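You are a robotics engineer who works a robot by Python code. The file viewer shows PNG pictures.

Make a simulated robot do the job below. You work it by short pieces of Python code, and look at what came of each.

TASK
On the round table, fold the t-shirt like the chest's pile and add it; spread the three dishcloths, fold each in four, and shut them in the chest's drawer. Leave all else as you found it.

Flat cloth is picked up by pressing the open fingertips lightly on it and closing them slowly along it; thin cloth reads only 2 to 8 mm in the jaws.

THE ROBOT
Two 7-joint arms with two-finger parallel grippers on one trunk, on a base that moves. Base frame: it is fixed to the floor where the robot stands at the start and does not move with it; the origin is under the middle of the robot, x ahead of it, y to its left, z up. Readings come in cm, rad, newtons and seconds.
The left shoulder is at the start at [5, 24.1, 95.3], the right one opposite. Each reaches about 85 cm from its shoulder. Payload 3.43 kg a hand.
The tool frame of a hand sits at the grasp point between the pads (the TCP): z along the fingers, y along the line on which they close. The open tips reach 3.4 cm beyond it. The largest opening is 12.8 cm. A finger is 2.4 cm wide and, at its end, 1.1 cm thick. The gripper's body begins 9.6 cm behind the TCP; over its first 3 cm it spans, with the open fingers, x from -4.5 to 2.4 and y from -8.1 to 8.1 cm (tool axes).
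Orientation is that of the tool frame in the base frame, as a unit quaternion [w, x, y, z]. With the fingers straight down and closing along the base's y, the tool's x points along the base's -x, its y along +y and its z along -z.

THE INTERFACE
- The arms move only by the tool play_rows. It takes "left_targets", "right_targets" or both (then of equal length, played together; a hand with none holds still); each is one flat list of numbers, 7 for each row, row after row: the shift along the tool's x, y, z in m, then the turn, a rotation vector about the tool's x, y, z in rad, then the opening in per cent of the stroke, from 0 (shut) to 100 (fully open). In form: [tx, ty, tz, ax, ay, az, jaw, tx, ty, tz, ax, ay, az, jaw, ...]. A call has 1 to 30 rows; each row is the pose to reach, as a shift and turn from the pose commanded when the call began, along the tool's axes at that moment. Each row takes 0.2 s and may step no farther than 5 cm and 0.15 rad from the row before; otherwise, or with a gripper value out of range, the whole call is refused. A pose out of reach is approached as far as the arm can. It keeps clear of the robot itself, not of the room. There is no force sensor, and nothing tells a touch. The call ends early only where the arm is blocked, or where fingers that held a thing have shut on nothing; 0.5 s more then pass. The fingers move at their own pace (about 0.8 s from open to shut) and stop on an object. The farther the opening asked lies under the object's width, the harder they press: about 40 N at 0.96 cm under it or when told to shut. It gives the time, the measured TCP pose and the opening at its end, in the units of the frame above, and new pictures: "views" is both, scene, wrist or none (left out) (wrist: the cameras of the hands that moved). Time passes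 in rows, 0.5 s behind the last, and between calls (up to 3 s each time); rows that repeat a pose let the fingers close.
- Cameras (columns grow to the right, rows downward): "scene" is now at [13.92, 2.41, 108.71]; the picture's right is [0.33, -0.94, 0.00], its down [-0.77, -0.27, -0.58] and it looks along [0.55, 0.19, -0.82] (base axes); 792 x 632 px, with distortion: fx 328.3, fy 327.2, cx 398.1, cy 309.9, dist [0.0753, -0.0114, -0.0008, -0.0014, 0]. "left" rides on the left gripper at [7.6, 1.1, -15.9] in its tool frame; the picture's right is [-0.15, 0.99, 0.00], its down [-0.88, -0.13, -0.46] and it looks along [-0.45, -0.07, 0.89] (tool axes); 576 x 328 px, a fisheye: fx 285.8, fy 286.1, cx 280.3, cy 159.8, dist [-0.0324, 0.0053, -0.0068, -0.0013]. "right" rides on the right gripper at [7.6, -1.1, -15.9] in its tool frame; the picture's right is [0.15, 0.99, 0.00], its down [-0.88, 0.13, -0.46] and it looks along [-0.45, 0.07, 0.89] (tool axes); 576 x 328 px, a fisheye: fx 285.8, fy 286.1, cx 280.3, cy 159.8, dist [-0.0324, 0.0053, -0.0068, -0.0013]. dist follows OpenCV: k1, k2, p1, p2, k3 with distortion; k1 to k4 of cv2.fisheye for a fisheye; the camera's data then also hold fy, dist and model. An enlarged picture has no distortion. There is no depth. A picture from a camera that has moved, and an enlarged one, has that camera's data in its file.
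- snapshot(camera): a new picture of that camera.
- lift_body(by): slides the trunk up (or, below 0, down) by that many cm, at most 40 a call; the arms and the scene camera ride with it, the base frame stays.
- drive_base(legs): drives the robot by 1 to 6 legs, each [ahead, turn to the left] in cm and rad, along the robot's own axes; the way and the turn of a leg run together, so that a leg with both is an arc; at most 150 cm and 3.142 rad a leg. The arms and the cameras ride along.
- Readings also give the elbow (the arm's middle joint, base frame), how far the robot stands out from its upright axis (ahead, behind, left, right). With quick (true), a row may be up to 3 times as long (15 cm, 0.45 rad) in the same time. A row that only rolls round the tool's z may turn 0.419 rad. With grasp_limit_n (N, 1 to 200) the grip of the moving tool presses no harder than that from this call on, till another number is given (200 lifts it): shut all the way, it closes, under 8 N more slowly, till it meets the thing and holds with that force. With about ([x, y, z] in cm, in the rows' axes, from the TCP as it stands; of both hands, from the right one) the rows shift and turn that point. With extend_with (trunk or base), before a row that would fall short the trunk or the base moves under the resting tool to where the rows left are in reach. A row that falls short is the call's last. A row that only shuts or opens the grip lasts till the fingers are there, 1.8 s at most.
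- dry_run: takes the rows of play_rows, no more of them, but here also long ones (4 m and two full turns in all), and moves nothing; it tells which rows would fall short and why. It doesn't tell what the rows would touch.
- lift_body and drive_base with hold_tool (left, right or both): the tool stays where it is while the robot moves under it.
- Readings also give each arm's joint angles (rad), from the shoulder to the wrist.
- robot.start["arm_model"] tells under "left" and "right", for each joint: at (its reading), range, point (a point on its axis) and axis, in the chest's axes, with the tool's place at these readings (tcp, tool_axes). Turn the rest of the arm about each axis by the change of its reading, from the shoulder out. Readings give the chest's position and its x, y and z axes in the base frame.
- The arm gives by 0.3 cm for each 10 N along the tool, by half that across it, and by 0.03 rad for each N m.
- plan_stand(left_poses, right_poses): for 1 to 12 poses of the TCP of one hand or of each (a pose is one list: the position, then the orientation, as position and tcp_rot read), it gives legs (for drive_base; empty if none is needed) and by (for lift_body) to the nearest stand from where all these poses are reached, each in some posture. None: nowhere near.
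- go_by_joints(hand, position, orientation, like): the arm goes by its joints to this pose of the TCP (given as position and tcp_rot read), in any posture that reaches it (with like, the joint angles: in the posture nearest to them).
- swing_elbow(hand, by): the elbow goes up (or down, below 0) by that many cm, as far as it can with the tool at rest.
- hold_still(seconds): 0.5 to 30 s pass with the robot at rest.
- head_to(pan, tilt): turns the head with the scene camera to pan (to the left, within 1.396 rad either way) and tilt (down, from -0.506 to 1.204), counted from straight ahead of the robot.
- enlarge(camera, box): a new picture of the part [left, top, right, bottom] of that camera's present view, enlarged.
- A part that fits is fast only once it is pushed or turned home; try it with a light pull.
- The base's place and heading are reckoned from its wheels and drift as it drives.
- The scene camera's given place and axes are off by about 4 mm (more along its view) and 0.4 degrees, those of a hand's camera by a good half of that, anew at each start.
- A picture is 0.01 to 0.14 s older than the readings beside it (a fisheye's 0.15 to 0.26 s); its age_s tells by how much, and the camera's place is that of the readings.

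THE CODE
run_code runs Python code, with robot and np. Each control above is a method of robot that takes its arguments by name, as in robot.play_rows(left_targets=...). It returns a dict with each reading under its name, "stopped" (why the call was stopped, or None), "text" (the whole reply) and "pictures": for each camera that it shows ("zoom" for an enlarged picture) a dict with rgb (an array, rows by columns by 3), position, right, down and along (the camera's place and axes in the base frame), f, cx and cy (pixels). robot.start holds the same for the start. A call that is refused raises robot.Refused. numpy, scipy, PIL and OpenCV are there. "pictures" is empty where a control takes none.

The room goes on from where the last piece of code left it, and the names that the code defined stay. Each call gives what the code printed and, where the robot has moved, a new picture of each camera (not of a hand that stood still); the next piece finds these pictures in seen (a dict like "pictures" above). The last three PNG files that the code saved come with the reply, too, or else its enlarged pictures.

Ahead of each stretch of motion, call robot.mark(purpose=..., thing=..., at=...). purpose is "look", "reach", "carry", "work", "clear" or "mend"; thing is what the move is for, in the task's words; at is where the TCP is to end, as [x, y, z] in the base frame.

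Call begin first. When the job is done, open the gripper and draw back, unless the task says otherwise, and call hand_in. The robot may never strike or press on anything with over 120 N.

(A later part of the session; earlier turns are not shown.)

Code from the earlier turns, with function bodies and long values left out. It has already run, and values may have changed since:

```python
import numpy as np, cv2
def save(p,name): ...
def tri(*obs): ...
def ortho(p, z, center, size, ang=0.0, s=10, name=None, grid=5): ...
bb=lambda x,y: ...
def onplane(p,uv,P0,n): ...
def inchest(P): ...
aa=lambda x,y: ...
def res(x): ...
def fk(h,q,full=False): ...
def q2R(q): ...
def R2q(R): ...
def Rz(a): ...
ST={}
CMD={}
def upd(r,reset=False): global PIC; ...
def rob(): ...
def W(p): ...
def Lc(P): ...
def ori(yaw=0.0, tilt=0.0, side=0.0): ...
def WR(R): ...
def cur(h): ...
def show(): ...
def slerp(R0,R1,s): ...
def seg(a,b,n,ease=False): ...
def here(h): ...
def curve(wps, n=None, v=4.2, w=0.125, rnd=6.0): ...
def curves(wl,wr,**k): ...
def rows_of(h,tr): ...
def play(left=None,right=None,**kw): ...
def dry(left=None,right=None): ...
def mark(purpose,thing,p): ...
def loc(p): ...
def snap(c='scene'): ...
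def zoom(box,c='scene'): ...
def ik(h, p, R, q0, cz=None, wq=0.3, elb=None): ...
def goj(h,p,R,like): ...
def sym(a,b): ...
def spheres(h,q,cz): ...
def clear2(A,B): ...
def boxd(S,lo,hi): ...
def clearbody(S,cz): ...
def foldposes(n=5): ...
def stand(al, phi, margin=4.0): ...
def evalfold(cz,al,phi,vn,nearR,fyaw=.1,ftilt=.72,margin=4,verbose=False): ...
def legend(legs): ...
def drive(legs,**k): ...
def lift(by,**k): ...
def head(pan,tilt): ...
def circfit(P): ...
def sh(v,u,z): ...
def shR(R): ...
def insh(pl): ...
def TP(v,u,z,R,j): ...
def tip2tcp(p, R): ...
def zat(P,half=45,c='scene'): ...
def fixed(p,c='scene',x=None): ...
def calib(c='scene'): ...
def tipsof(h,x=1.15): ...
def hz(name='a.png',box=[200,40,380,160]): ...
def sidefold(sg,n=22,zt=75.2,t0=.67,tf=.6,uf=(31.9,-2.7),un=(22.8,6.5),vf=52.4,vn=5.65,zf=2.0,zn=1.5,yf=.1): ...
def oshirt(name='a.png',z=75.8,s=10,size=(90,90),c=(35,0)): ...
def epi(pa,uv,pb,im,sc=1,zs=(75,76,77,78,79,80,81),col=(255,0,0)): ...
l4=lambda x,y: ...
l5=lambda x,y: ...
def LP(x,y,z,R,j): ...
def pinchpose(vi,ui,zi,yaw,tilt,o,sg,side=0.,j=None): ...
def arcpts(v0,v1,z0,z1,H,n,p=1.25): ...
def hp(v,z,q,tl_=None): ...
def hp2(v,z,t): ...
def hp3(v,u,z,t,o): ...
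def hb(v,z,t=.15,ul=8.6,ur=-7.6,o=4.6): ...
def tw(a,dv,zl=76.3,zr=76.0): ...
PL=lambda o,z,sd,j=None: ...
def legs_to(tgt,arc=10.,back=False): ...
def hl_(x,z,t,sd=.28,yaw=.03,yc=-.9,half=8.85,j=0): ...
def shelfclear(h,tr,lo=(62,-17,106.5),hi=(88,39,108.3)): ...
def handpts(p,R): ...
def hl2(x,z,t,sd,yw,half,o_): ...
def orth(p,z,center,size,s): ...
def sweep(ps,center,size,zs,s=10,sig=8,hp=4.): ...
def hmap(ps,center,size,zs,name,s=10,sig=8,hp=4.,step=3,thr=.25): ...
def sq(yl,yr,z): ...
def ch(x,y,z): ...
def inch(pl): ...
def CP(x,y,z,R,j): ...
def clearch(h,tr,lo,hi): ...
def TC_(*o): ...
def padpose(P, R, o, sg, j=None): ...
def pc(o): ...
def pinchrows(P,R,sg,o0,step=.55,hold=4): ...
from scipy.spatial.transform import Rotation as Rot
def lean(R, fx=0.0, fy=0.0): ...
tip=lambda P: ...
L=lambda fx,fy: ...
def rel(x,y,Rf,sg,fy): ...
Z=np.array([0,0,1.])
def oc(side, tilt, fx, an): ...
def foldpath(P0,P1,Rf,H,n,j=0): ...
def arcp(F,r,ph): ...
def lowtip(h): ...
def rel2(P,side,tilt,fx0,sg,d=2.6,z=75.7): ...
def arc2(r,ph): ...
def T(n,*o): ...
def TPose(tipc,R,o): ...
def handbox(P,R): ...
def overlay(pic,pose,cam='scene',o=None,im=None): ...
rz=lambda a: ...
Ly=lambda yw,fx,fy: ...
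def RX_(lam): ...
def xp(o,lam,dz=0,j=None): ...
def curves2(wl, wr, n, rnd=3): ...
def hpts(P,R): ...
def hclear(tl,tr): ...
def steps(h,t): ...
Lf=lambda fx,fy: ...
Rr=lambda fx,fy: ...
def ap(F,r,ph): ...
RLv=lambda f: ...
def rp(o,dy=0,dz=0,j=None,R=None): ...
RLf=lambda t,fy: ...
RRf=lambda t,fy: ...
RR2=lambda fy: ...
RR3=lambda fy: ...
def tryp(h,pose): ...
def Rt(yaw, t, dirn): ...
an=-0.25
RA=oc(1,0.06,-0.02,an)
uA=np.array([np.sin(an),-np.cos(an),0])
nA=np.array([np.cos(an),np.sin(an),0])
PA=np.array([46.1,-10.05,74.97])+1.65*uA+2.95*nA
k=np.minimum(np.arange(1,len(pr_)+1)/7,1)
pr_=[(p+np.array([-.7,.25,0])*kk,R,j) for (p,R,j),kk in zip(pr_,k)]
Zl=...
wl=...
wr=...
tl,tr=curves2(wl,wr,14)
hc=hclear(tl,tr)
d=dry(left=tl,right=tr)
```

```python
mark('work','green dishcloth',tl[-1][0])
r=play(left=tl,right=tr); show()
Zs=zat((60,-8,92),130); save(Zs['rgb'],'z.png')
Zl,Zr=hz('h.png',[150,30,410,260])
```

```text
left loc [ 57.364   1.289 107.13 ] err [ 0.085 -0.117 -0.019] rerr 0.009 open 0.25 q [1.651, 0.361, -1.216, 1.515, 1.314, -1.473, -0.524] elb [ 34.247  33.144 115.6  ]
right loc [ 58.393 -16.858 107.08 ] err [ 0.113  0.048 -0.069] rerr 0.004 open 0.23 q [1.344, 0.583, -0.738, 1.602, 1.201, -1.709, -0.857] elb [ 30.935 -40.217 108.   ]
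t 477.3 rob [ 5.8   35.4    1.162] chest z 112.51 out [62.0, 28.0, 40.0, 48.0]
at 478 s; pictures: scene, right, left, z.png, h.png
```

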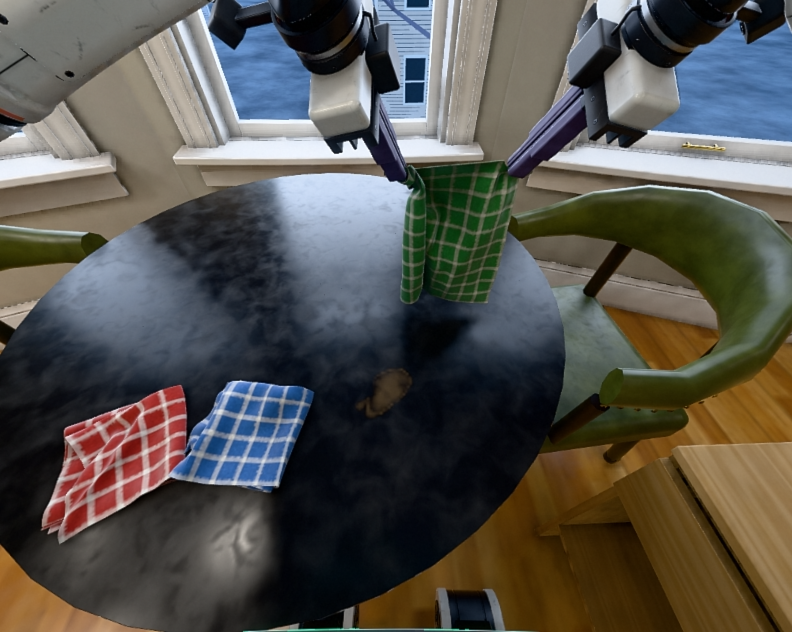

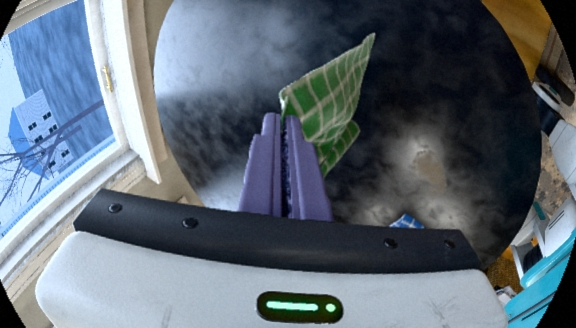

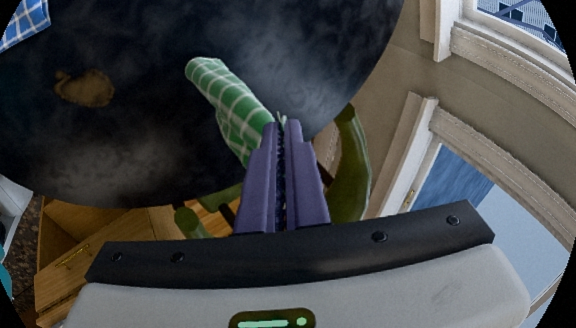

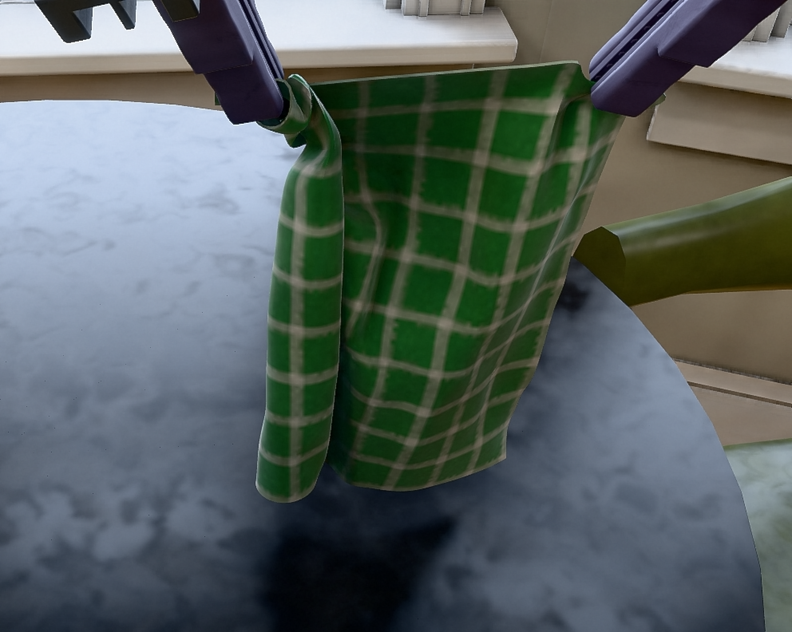

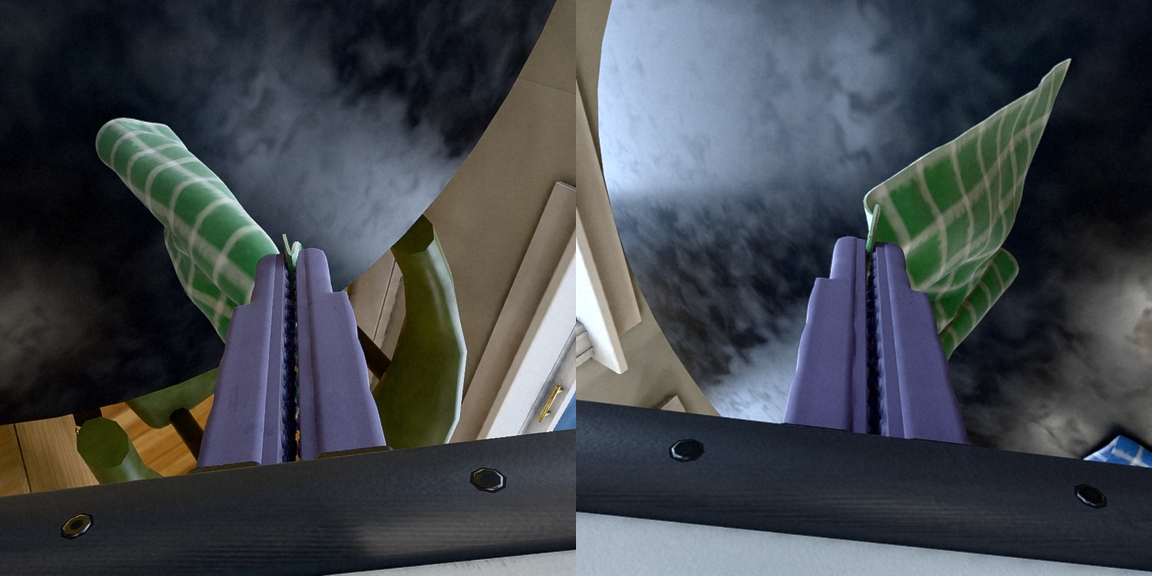

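```python
Zs=zat(tip(here('left')),22); save(Zs['rgb'],'z.png')
Zl=zoom([245,90,315,160],'left'); save(Zl['rgb'],'b.png')
```

```text
at 480 s; pictures: z.png, b.png
```

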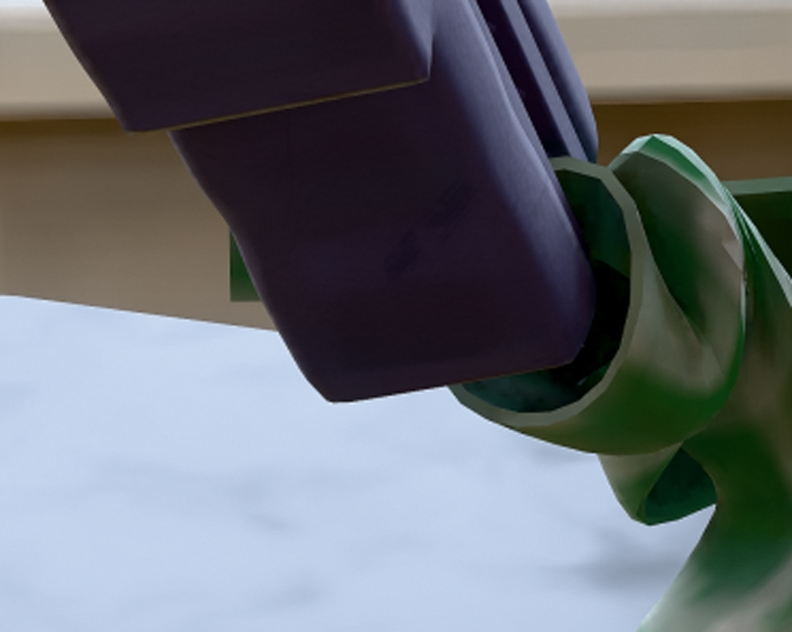

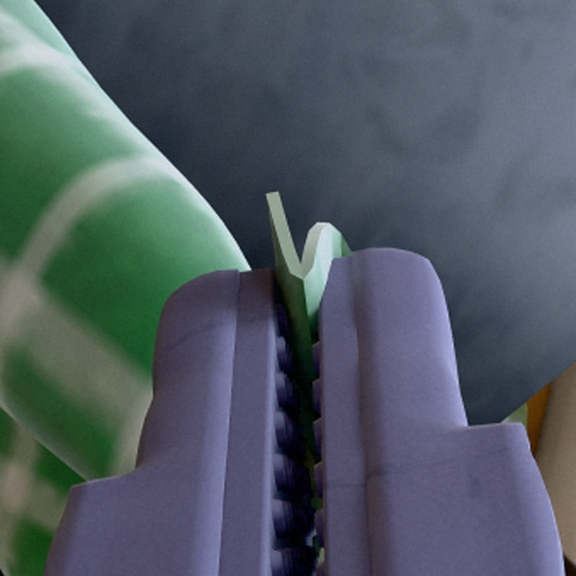

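```python
Pl,Rl,_=here('left'); Pr,Rr_,_=here('right')
tl=[(Pl,Rl,pc(2.0)),(Pl+[-.3,.8,.5],Rl,pc(4))]+curve([(Pl+[-.3,.8,.5],Rl,pc(4)),LP(55,8,105,oc(1,.4,.55,0),pc(4.5)),LP(49,14,101,oc(1,.5,.6,0),pc(4.5))],n=6)
tr=[(Pr,Rr_,0)]*2+curve([(Pr,Rr_,0),LP(59,-14,109,oc(-1,.15,.6,0),0),LP(57,-11,113,oc(-1,0,.7,0),0)],n=6)
hc=hclear(tl,tr); print(steps('left',tl),steps('right',tr),min(hc)); d=dry(left=tl,right=tr)
if min(hc)>=2.5 and 'every row' in d['text']:
    mark('mend','green dishcloth',tr[-1][0])
    r=play(left=tl,right=tr); show()
    Zs=zat((57,-10,92),130); save(Zs['rgb'],'z.png')
```

```text
(np.float64(3.89), 0.055) (np.float64(2.82), 0.09) 13.9
every row is in reach
left loc [ 47.142  14.548 103.9  ] err [ 0.138 -0.073 -0.018] rerr 0.010 open 4.55 q [1.391, 1.061, -1.051, 2.168, 1.463, -1.197, -0.627] elb [ 21.203  50.173 110.6  ]
right loc [ 54.903 -10.915 115.54 ] err [ 0.093  0.085 -0.06 ] rerr 0.005 open 0.23 q [1.772, 0.456, -1.129, 1.71, 1.148, -1.817, -0.468] elb [ 32.584 -36.223 119.1  ]
t 482.4 rob [ 5.81  35.4    1.162] chest z 112.57 out [58.0, 28.0, 57.0, 43.0]
at 482 s; pictures: scene, right, left, z.png
```

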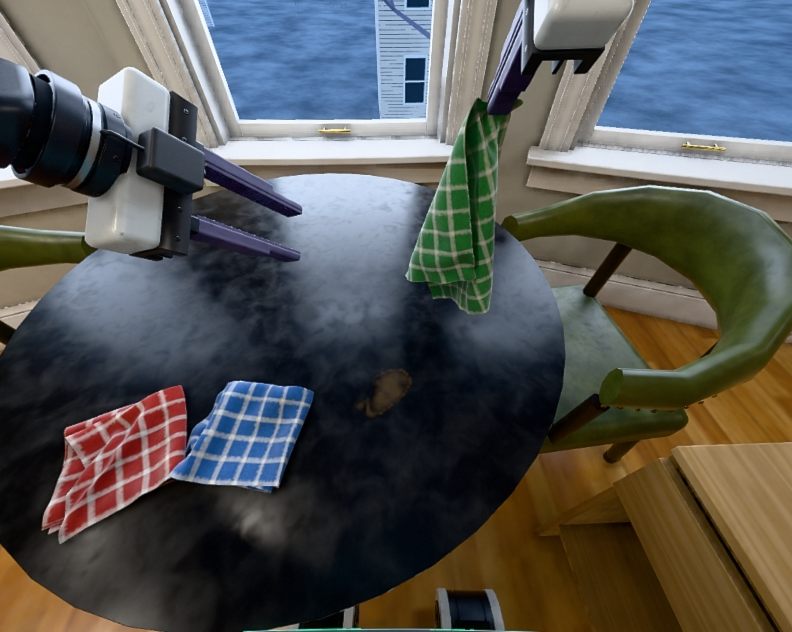

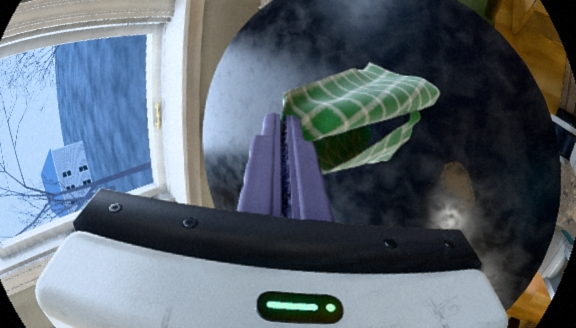

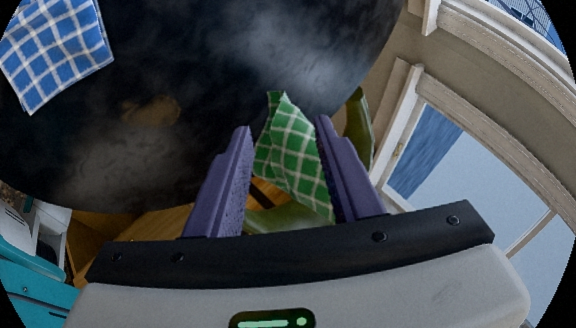

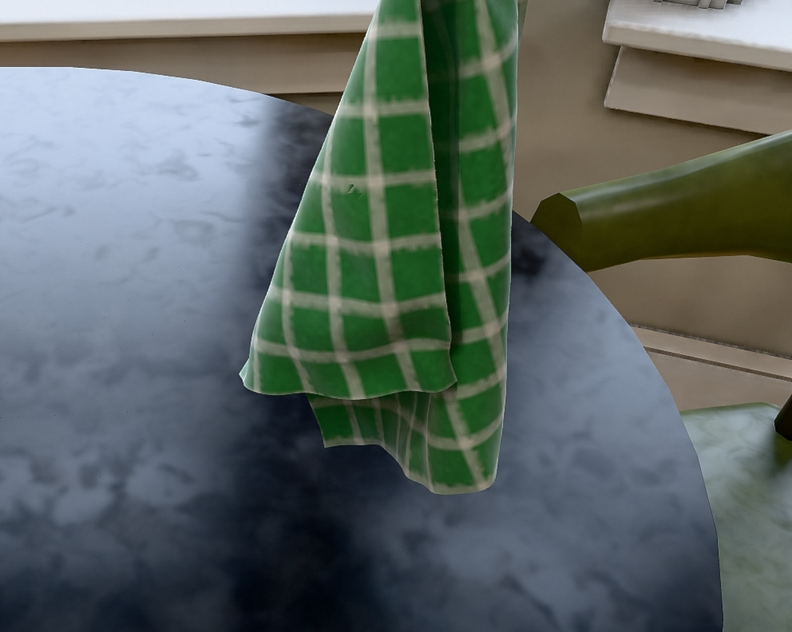

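```python
Zs=zat((54,-8,92),70); 
Zr=zoom([300,50,460,190],'right'); Zl=zoom([225,70,365,240],'left'); save(np.hstack([Zl['rgb'],Zr['rgb']]),'h.png'); save(Zs['rgb'],'z.png')
Zt=zat((56,-10,110),45); save(Zt['rgb'],'t.png')
qs,ql,qr=loc(fixed(Zs,'scene')),loc(fixed(Zl,'left')),loc(fixed(Zr,'right'))
```

```text
at 486 s; pictures: h.png, z.png, t.png
```

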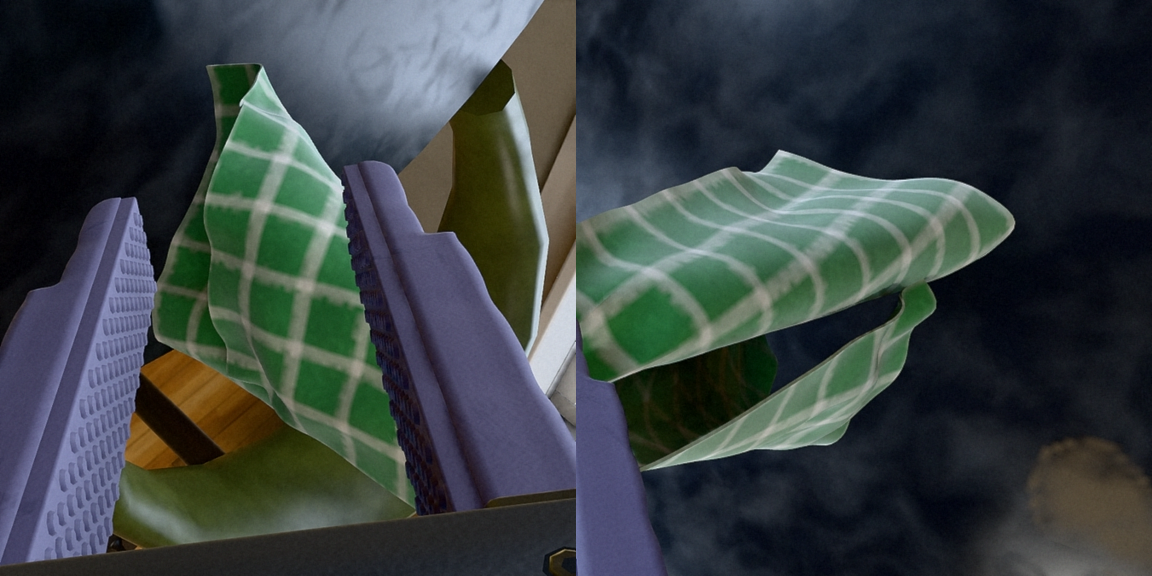

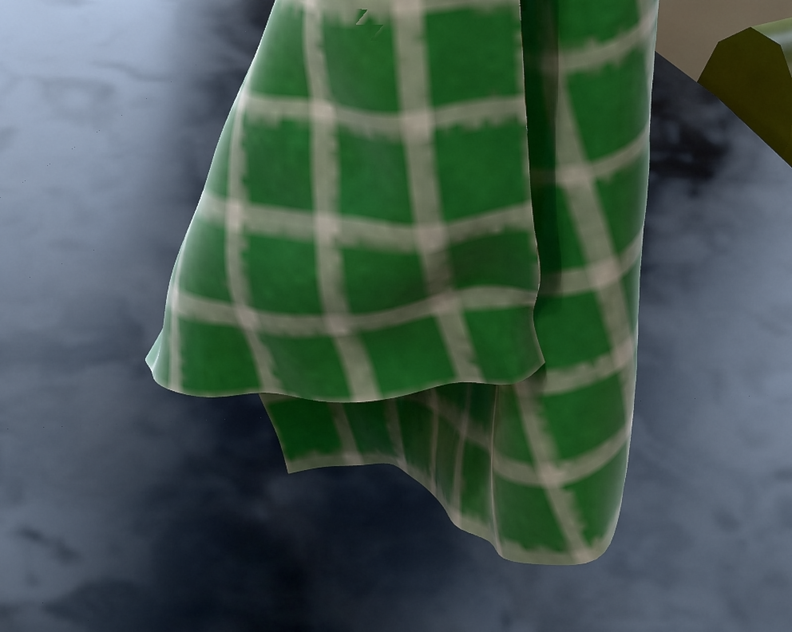

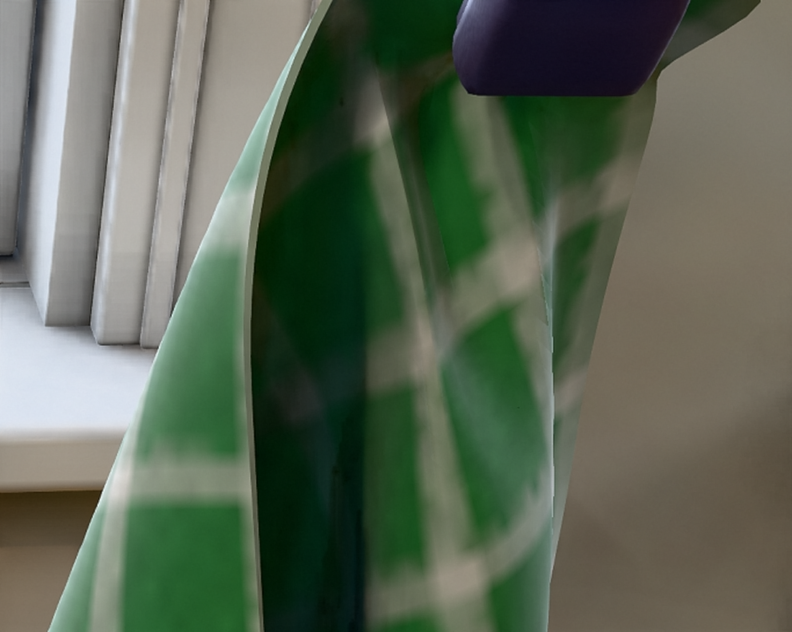

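```python
for uv in [(928,283),(935,308),(900,290),(897,315)]: T('A? %s'%(uv,),(qs,(545,365)),(qr,(uv[0]-576,uv[1])))
for uv in [(900,290),(897,315),(860,338),(815,368)]:
    for v in [(536,297),(529,213),(524,108)]: 
        P,e=tri((qs,v),(qr,(uv[0]-576,uv[1])))
        if max(e)<.3: print(uv,v,P.round(1),e)
T('left bottom',(qs,(146,362)),(qr,(832-576,443)))
T('left bottom l',(qs,(146,362)),(ql,(240,103)))
T('C',(qs,(289,472)),(ql,(207,66)))
T('nearright fold',(qs,(605,560)),(qr,(1014-576,222)),(ql,(157,340)))
for uv in [(225,362),(210,310),(207,210)]: T('A l %s'%(uv,),(qs,(545,365)),(ql,uv))
```

```text
A? (928, 283) [ 52.38 -11.3   91.58] [0.13, 0.13]
A? (935, 308) [ 51.47 -10.8   92.58] [0.34, 0.34]
A? (900, 290) [ 53.11 -11.05  91.26] [0.61, 0.61]
A? (897, 315) [ 52.46 -10.51  92.17] [0.97, 0.97]
(900, 290) (536, 297) [ 53.  -10.9  93.3] [0.0, 0.0]
left bottom [54.77 -1.06 88.8 ] [0.59, 0.59]
left bottom l [58.83 -0.67 85.64] [0.11, 0.11]
C [62.36 -6.05 76.94] [0.11, 0.11]
nearright fold [ 51.03 -13.83  85.13] [0.28, 0.27, 0.03]
A l (225, 362) [ 52.67 -11.47  90.63] [0.45, 0.45]
A l (210, 310) [ 54.57 -11.95  87.9 ] [1.19, 1.19]
A l (207, 210) [ 59.61 -13.27  82.1 ] [2.1, 2.1]
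at 486 s; pictures: none, as the robot has not moved
```

```python
Rz=lambda a:Rot.from_rotvec([0,0,a]).as_matrix()
R0=oc(-1,0,.7,0)
Rm=lean(Rz(-0.8)@oc(-1,0,.5,0),0.05,0); Re=lean(Rz(-1.6)@oc(-1,0,.38,0),0.12,0)
wr=[here('right'),LP(55,-12,114,Rm,0),LP(53,-13,115,Re,0)]
wl=[here('left'),TPose((45,9,97),ori(-0.9,1.1),4),TPose((43,2.5,94),ori(-0.65,1.45),3.6)]
tl,tr=curves2(wl,wr,14)
hc=hclear(tl,tr); print(steps('left',tl),steps('right',tr),min(hc)); d=dry(left=tl,right=tr)
d=dry(left=tl+[TPose((54,-8,93),ori(-0.65,1.5),3.6)])
```

```text
(np.float64(1.63), 0.174) (np.float64(0.33), 0.163) 18.7
every row is in reach
every row is in reach
at 486 s; pictures: scene
```

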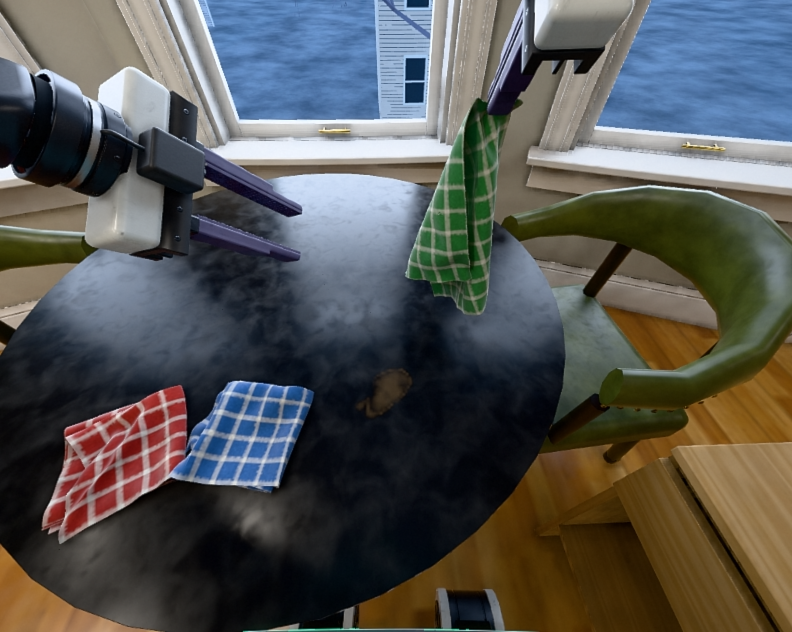

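```python
wl=[here('left'),TPose((45,10,97),ori(-0.9,1.1),4),TPose((42,4,94),ori(-0.65,1.45),3.6)]
tl,tr=curves2(wl,wr,17)
print(steps('left',tl),steps('right',tr))
mark('reach','green dishcloth',tl[-1][0])
r=play(left=tl,right=tr); show()
Zs=zat((52,-8,92),90); save(Zs['rgb'],'z.png')
```

```text
(np.float64(1.33), 0.143) (np.float64(0.27), 0.134)
OFF COURSE time_s: 489.6
left_position: [13.89, 77.15, 96.42]
left_tcp_rot: [0.583, -0.145, 0.791, 0.118]
left_opening: 3.66
left_joint angles: [0.562, 1.192, -0.929, 2.51, 0.302, -0.545, 0.848]
left_elbow: [-37.1, 67.69, 102.1]
left hand out of reach, approached as far as the arm can: row 12 (row 12: joint 4 at its end (1 is at the shoulder); short by 0.7 cm and 0.035 rad)
right_position: [37.51, 80.32, 117.68]
right_tcp_rot: [0.188, -0.65, 0.724, -0.133]
right_opening: 0.23
right_joint angles: [2.265, 0.045, -1.883, 0.974, 1.831, -1.901, 0.466]
right_elbow: [39.1, 52.5, 131.9]
left joints allow a turn about the tool's z of: [4.887, -3.491]
right joints allow a turn about the tool's z of: [2.618, -3.491]
trunk travel left (down, up): [-29.6, 10.5]
robot x, y, heading: [5.8, 35.4, 1.162]
stands out: [57.0, 28.0, 59.0, 31.0]
chest position: [5.76, 35.04, 112.44]
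chest axes: [[0.398, 0.9174, 0.0001], [-0.9174, 0.398, 0.0], [-0.0001, -0.0001, 1.0]]
head pan, tilt: [0.0, 0.85]
left loc [41.526  9.172 96.42 ] err [2.213 3.13  2.01 ] rerr 0.223 open 3.66 q [0.562, 1.192, -0.929, 2.51, 0.302, -0.545, 0.848] elb [ 12.576  52.2   102.1  ]
right loc [ 53.823 -11.241 117.68 ] err [ 0.254  0.525 -0.597] rerr 0.354 open 0.23 q [2.265, 0.045, -1.883, 0.974, 1.831, -1.901, 0.466] elb [ 28.928 -23.759 131.9  ]
t 489.6 rob [ 5.8   35.4    1.162] chest z 112.44 out [57.0, 28.0, 59.0, 31.0]
Traceback (most recent call last):
  File "code252", line 6, in <module>
    r=play(left=tl,right=tr); show()
RuntimeError: play stopped
at 490 s; pictures: scene, right, left
```

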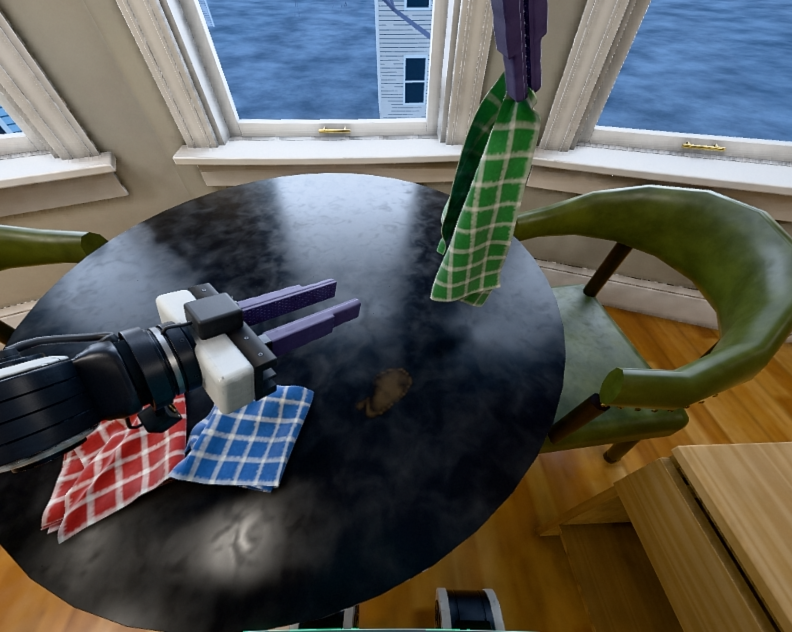

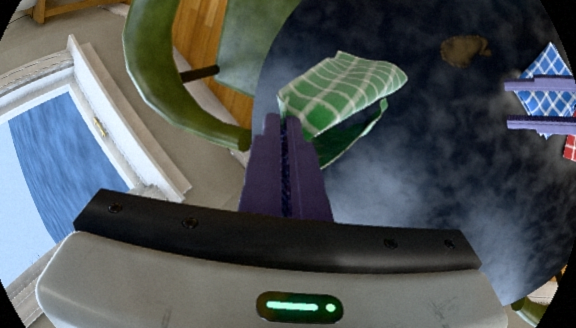

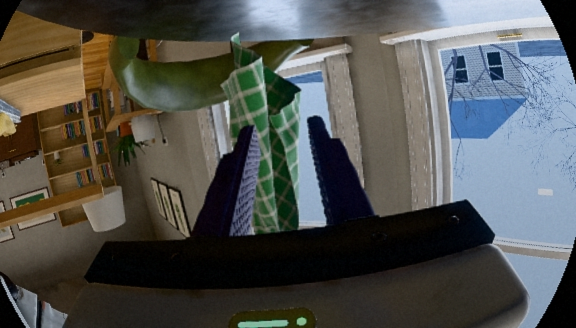

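```python
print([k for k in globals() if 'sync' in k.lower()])
import dis
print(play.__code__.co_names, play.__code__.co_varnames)
def resync(hs=('left','right')):
    for h in hs:
        q=ST[h+'_tcp_rot']; CMD[h]=(np.array(ST[h+'_position'],float),Rot.from_quat([q[1],q[2],q[3],q[0]]).as_matrix())
resync(); show()
Zs=zat((53,-8,93),60); save(Zs['rgb'],'z.png')
Zr=zoom([290,40,430,180],'right'); Zl=zoom([205,20,325,140],'left'); save(np.hstack([Zl['rgb'],Zr['rgb']]),'h.png')
qs,ql,qr=loc(fixed(Zs,'scene')),loc(fixed(Zl,'left')),loc(fixed(Zr,'right'))
```

```text
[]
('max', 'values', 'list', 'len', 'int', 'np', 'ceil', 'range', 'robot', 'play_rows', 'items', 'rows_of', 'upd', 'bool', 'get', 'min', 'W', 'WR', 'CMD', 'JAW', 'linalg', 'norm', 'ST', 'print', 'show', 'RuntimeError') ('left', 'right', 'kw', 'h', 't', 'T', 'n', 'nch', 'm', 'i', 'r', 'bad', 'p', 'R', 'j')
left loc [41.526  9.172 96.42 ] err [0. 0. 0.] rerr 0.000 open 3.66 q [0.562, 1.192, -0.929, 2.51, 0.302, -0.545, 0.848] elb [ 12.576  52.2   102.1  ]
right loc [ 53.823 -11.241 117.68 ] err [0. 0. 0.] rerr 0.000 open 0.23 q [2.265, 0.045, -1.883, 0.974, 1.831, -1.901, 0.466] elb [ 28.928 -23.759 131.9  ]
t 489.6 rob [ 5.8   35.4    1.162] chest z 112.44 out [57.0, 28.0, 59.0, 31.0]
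at 493 s; pictures: z.png, h.png
```

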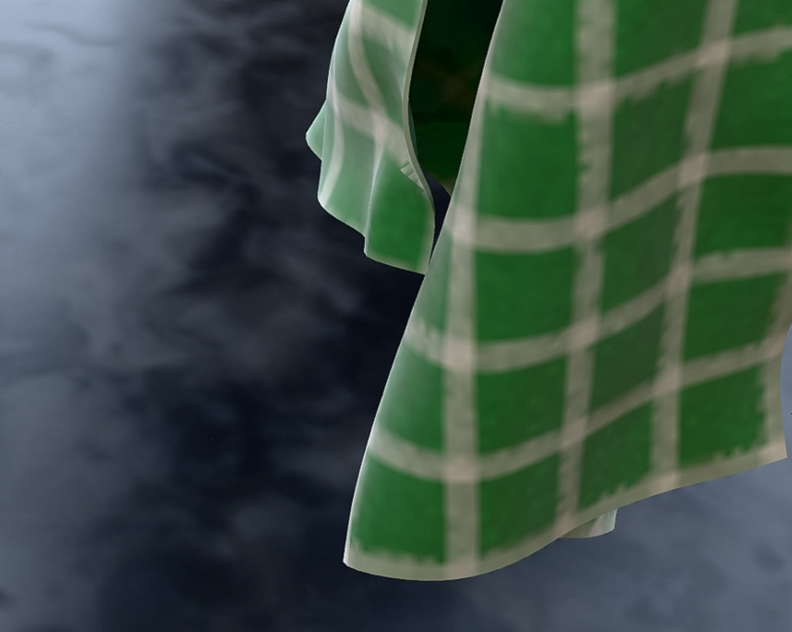

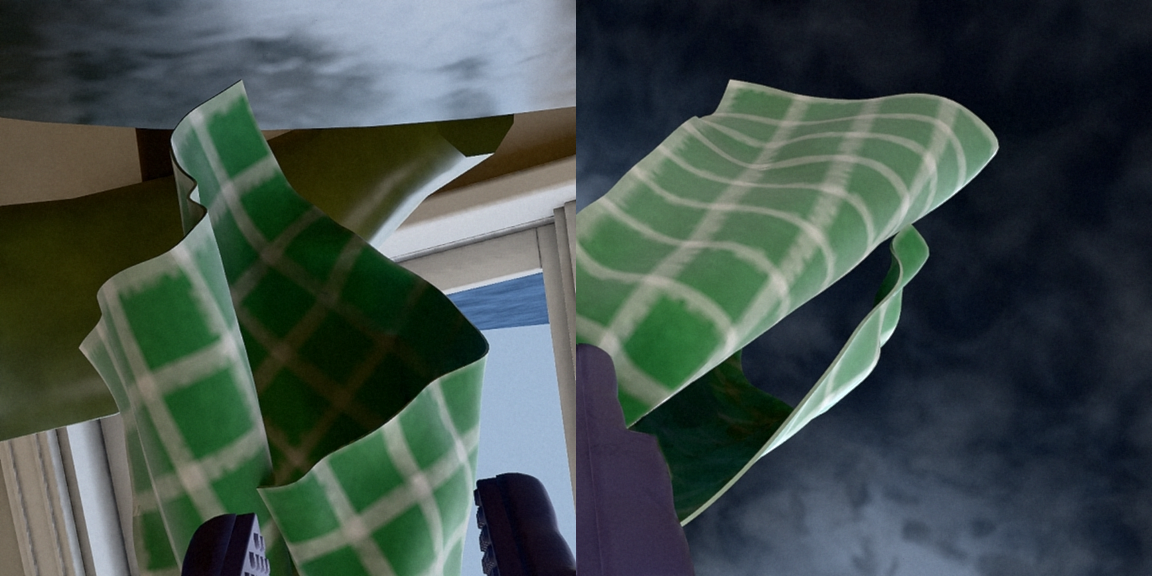

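```python
A=T('A',(qs,(427,274)),(ql,(258,488)),(qr,(912-576,226)))
T('A bot1',(qs,(365,252)),(ql,(320,465)),(qr,(928-576,255)))
T('A bot2',(qs,(320,200)),(ql,(395,420)))
T('A bot3',(qs,(307,137)),(ql,(487,348)))
T('edge1',(qs,(412,172)),(ql,(295,562)),(qr,(891-576,255)))
T('D',(qs,(787,457)),(qr,(730-576,80)),(ql,(80,347)))
T('nearfold',(qs,(345,562)),(qr,(997-576,148)),(ql,(100,293)))
T('C',(qs,(613,532)),(ql,(242,80)))
# flap edge from scene/right epipolar matching
def match(qa,uv,qb,poly):
    best=None
    pts=np.vstack([np.linspace(a,b,30) for a,b in zip(poly[:-1],poly[1:])])
    for p_ in pts:
        P,e=tri((qa,uv),(qb,tuple(p_)))
        if best is None or max(e)<best[1]: best=(P,max(e),p_)
    return best
poly=np.array([(912,226),(893,243),(890,275),(875,308),(830,365),(790,420),(750,465),(682,525)],float)-[576,0]
for uv in [(432,200),(409,130),(412,70),(424,5)]:
    b=match(qs,uv,qr,poly); print('flap',b[0].round(1),round(b[1],2))
poly=np.array([(997,148),(965,180),(910,228),(850,272),(790,315),(730,352),(640,420)],float)-[576,0]
for uv in [(368,440),(408,320),(440,235),(470,120),(500,10)]:
    b=match(qs,uv,qr,poly); print('main',b[0].round(1),round(b[1],2))
```

```text
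A [53.   -8.14 94.06] [0.04, 0.06, 0.04]
A bot1 [54.06 -6.83 93.65] [0.08, 0.43, 0.46]
A bot2 [57.43 -6.14 92.64] [0.05, 0.05]
A bot3 [62.61 -6.36 90.63] [0.03, 0.03]
edge1 [53.64 -7.84 96.47] [0.3, 0.16, 0.37]
D [ 53.35 -17.91  88.02] [0.09, 0.1, 0.14]
nearfold [49.45 -7.18 88.16] [0.59, 0.89, 1.12]
C [ 60.98 -16.34  78.2 ] [0.91, 0.91]
flap [53.9 -8.2 95.4] 0.0
flap [55.1 -7.6 96.4] 0.0
flap [55.8 -7.6 97.5] 0.0
flap [55.9 -7.7 99.1] 0.0
main [53.9 -7.7 87.8] 0.19
main [53.  -8.  92.6] 0.09
main [51.3 -7.9 96.5] 0.0
main [51.7 -8.2 99.2] 0.0
main [ 50.8  -8.2 102.4] 0.0
at 493 s; pictures: none, as the robot has not moved
```

```python
Pr,R0,_=here('right'); tb=tip(here('right')); print(tb,R0[:,2])
Re=lean(Rz(-0.55)@R0,0.15,0.1); print(Re[:,2])
wr=[here('right'),TPose(tb+[-1,0,0],Re,0)]
RAg=ori(-0.65,1.3)
wl=[here('left'),TPose((47.5,-1.5,97.8),RAg,3.4)]
tl,tr=curves2(wl,wr,6)
hc=hclear(tl,tr); print(steps('left',tl),steps('right',tr),min(hc)); d=dry(left=tl,right=tr)
if min(hc)>=2.5 and 'every row' in d['text']:
    mark('reach','green dishcloth',tl[-1][0])
    r=play(left=tl,right=tr); show()
```

```text
[ 54.587 -12.56  114.641] [ 0.225 -0.388 -0.894]
[ 0.125 -0.357 -0.926]
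(np.float64(2.49), 0.036) (np.float64(0.18), 0.15) 21.0
every row is in reach
left loc [44.92   0.508 98.76 ] err [0.028 0.025 0.051] rerr 0.004 open 3.36 q [0.682, 0.648, -1.004, 2.421, 0.131, -1.059, 0.84] elb [21.75  41.364 93.2  ]
right loc [ 53.195 -11.35  117.72 ] err [ 0.035 -0.003 -0.068] rerr 0.006 open 0.23 q [2.281, 0.005, -1.974, 0.859, 1.977, -1.925, 0.972] elb [ 28.722 -22.529 132.1  ]
t 494.4 rob [ 5.81  35.4    1.162] chest z 112.52 out [57.0, 28.0, 48.0, 30.0]
at 494 s; pictures: scene, right, left
```

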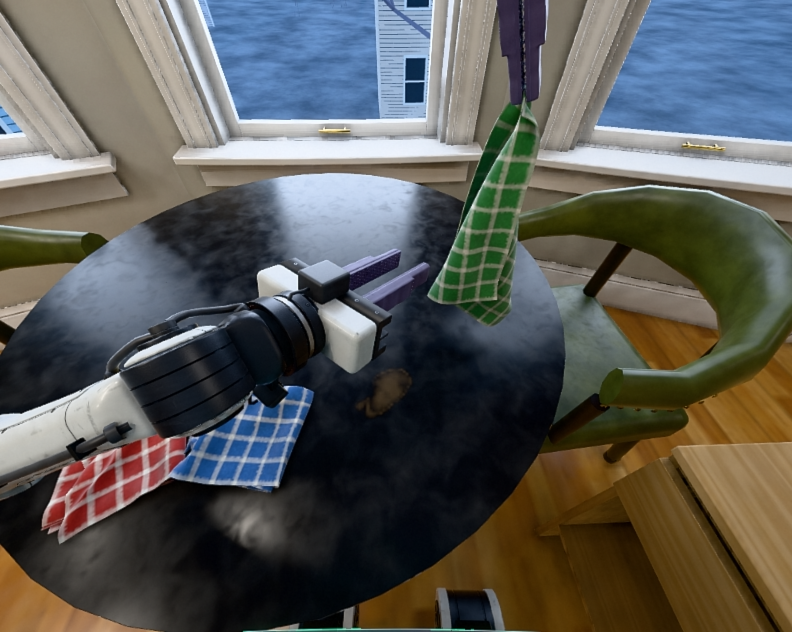

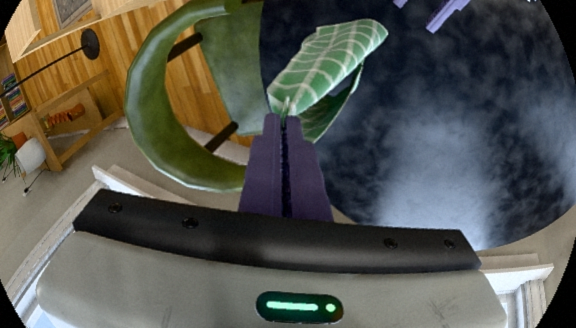

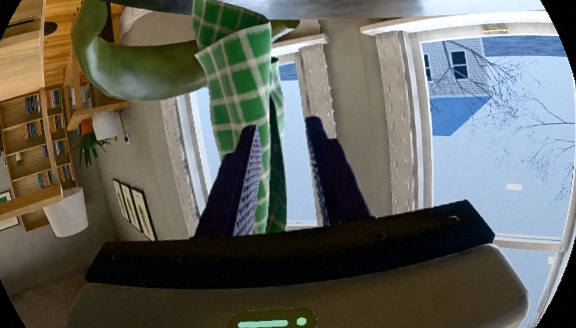

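```python
Zs=zat((53,-7,94),55); save(Zs['rgb'],'z.png')
Zr=zoom([290,40,430,180],'right'); Zl=zoom([215,30,345,160],'left'); save(np.hstack([Zl['rgb'],Zr['rgb']]),'h.png')
qs,ql,qr=loc(fixed(Zs,'scene')),loc(fixed(Zl,'left')),loc(fixed(Zr,'right'))
```

```text
at 497 s; pictures: z.png, h.png
```

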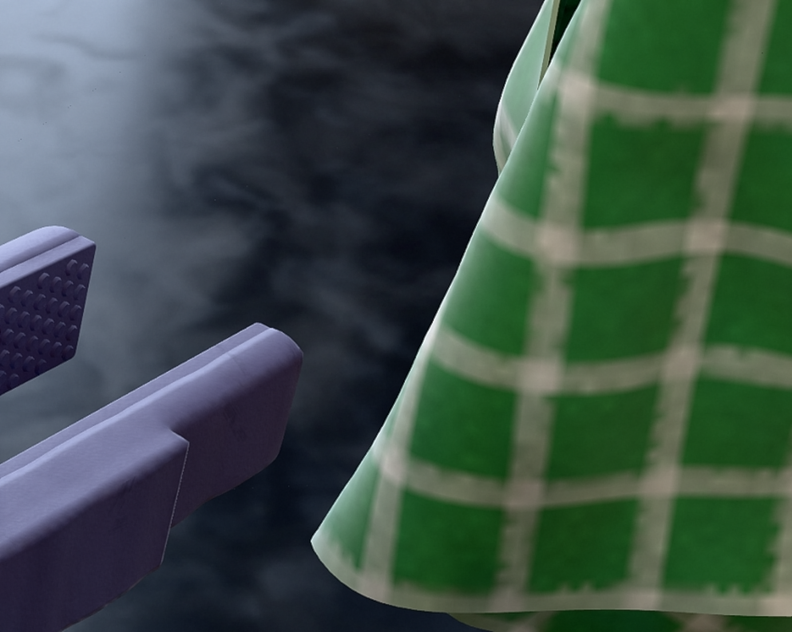

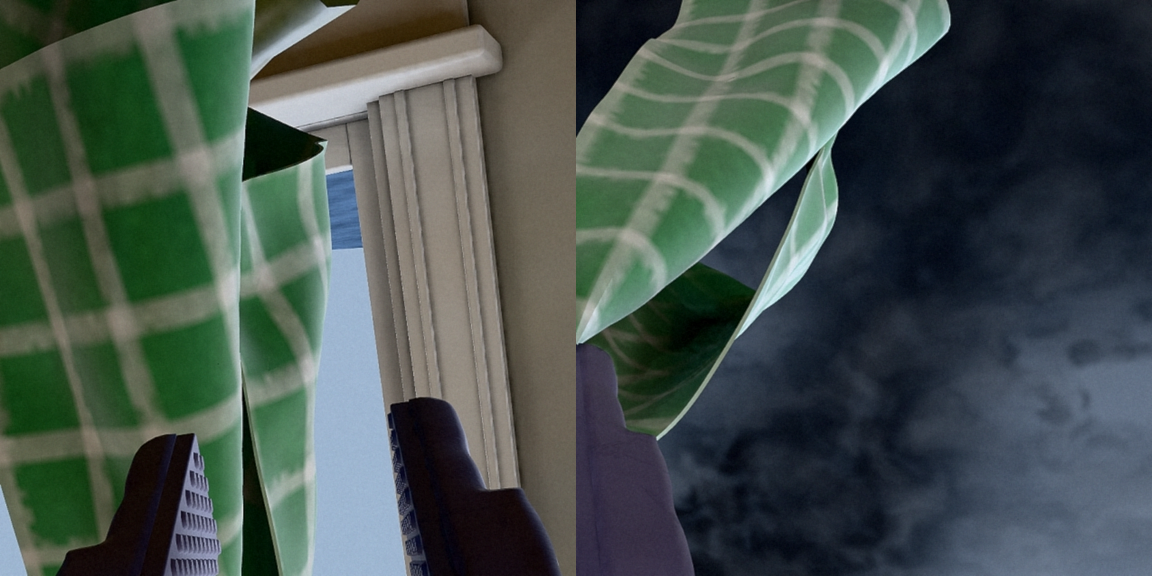

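```python
poly=np.array([(834,140),(815,160),(790,235),(755,305),(735,340),(700,395),(660,437)],float)-[576,0]
for uv in [(243,370),(255,440),(268,510),(278,570)]:
    b=match(ql,uv,qr,poly); print('flap edge',b[0].round(1),round(b[1],2))
for uv in [(543,75),(552,10)]:
    b=match(qs,uv,qr,poly); print('flap edge s',b[0].round(1),round(b[1],2))
poly=np.array([(950,25),(900,70),(850,120),(835,140),(780,190),(700,260),(590,340)],float)-[576,0]
for uv in [(254,10),(245,130),(240,250),(242,400),(243,560)]:
    b=match(ql,uv,qr,poly); print('ridge',b[0].round(1),round(b[1],2))
for uv in [(312,542),(385,420),(440,310),(490,195),(560,50)]:
    b=match(qs,uv,qr,poly); print('ridge s',b[0].round(1),round(b[1],2))
poly=np.array([(834,145),(838,190),(830,230),(805,275),(770,310),(740,335)],float)-[576,0]
for uv in [(250,180),(290,168),(325,145)]:
    b=match(ql,uv,qr,poly); print('flap bottom',b[0].round(1),round(b[1],2))
```

```text
flap edge [55.2 -9.4 95.9] 0.0
flap edge [55.2 -9.3 97.8] 0.01
flap edge [55.3 -9.4 99.8] 0.0
flap edge [ 55.4  -9.4 101.5] 0.0
flap edge s [54.1 -9.  99. ] 0.0
flap edge s [ 53.9  -8.9 100.6] 0.0
ridge [52.3 -5.1 88.3] 0.09
ridge [52.1 -5.5 90.7] 0.0
ridge [52.4 -6.5 93.1] 0.0
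ridge [52.  -6.7 96.5] 0.0
ridge [ 52.   -7.4 100.4] 0.0
ridge s [52.5 -5.3 87.5] 0.01
ridge s [53.1 -6.7 90.8] 0.0
ridge s [53.3 -7.5 93.7] 0.01
ridge s [53.5 -8.2 96.5] 0.0
ridge s [53.8 -9.1 99.8] 0.0
flap bottom [56.2 -9.  91. ] 0.01
flap bottom [58.  -9.  90.7] 0.0
flap bottom [ 61.4 -10.2  89.7] 0.0
at 497 s; pictures: none, as the robot has not moved
```

```python
hd=-1.12; f=np.array([np.cos(hd),np.sin(hd),0]); l=np.array([-np.sin(hd),np.cos(hd),0]); RAg=ori(hd,1.3); o=4.4
Eg=np.array([55.2,-9.4,0])-0.7*l
cp=lambda s,z,R=RAg,o=o,dl=0: TPose(Eg+s*f+l*(o/2+dl)+Z*z,R,o)
wl=[here('left'),TPose((51.0,-1.3,98.5),ori(-.95,1.3),o),cp(-5.2,98.6),cp(-2,98.4),cp(1.2,97.8),cp(2.3,95.5),cp(2.7,93.3)]
tl=curve(wl,v=2.0,w=0.13,rnd=1.5)
print(len(tl),steps('left',tl)); d=dry(left=tl)
im=overlay(Zr,cp(1.2,97.8),'right'); im=overlay(Zr,cp(-2,98.4),'right',im=im); save(im,'a.png')
```

```text
11 (np.float64(1.96), 0.126)
every row is in reach
at 500 s; pictures: scene, a.png
```

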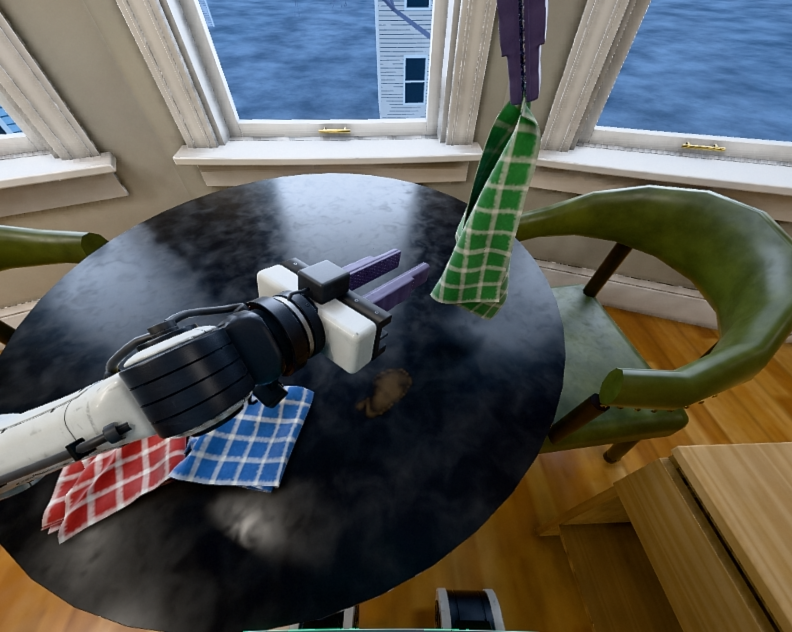

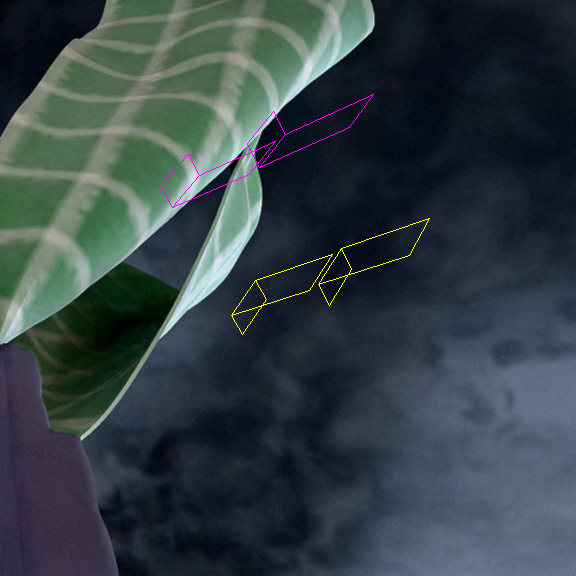

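```python
wl=[here('left'),TPose((51.0,-1.0,98.5),ori(-.95,1.3),o),cp(-5.6,98.6)]
tl=curve(wl,v=2.0,w=0.13,rnd=1.5)
mark('reach','green dishcloth',tl[-1][0]); r=play(left=tl); show()
Zs=zat((53,-7,96),55); save(Zs['rgb'],'z.png')
Zr=zoom([290,30,430,170],'right'); Zl=zoom([205,30,355,180],'left')
g=cp(1.2,97.8)
save(np.hstack([overlay(Zl,g,'left'),overlay(Zr,g,'right')]),'h.png')
qs,ql,qr=loc(fixed(Zs,'scene')),loc(fixed(Zl,'left')),loc(fixed(Zr,'right'))
```

```text
left loc [52.682 -0.707 99.59 ] err [-0.001  0.05   0.081] rerr 0.005 open 4.37 q [1.293, 0.812, -1.442, 1.894, 1.538, -0.264, -0.182] elb [ 26.663  45.116 106.6  ]
right loc [ 53.17  -11.317 117.73 ] err [ 0.006  0.039 -0.058] rerr 0.005 open 0.23 q [2.281, 0.005, -1.974, 0.86, 1.977, -1.925, 0.97] elb [ 28.726 -22.538 132.2  ]
t 501.5 rob [ 5.8   35.4    1.162] chest z 112.56 out [58.0, 28.0, 52.0, 30.0]
at 502 s; pictures: scene, left, z.png, h.png
```

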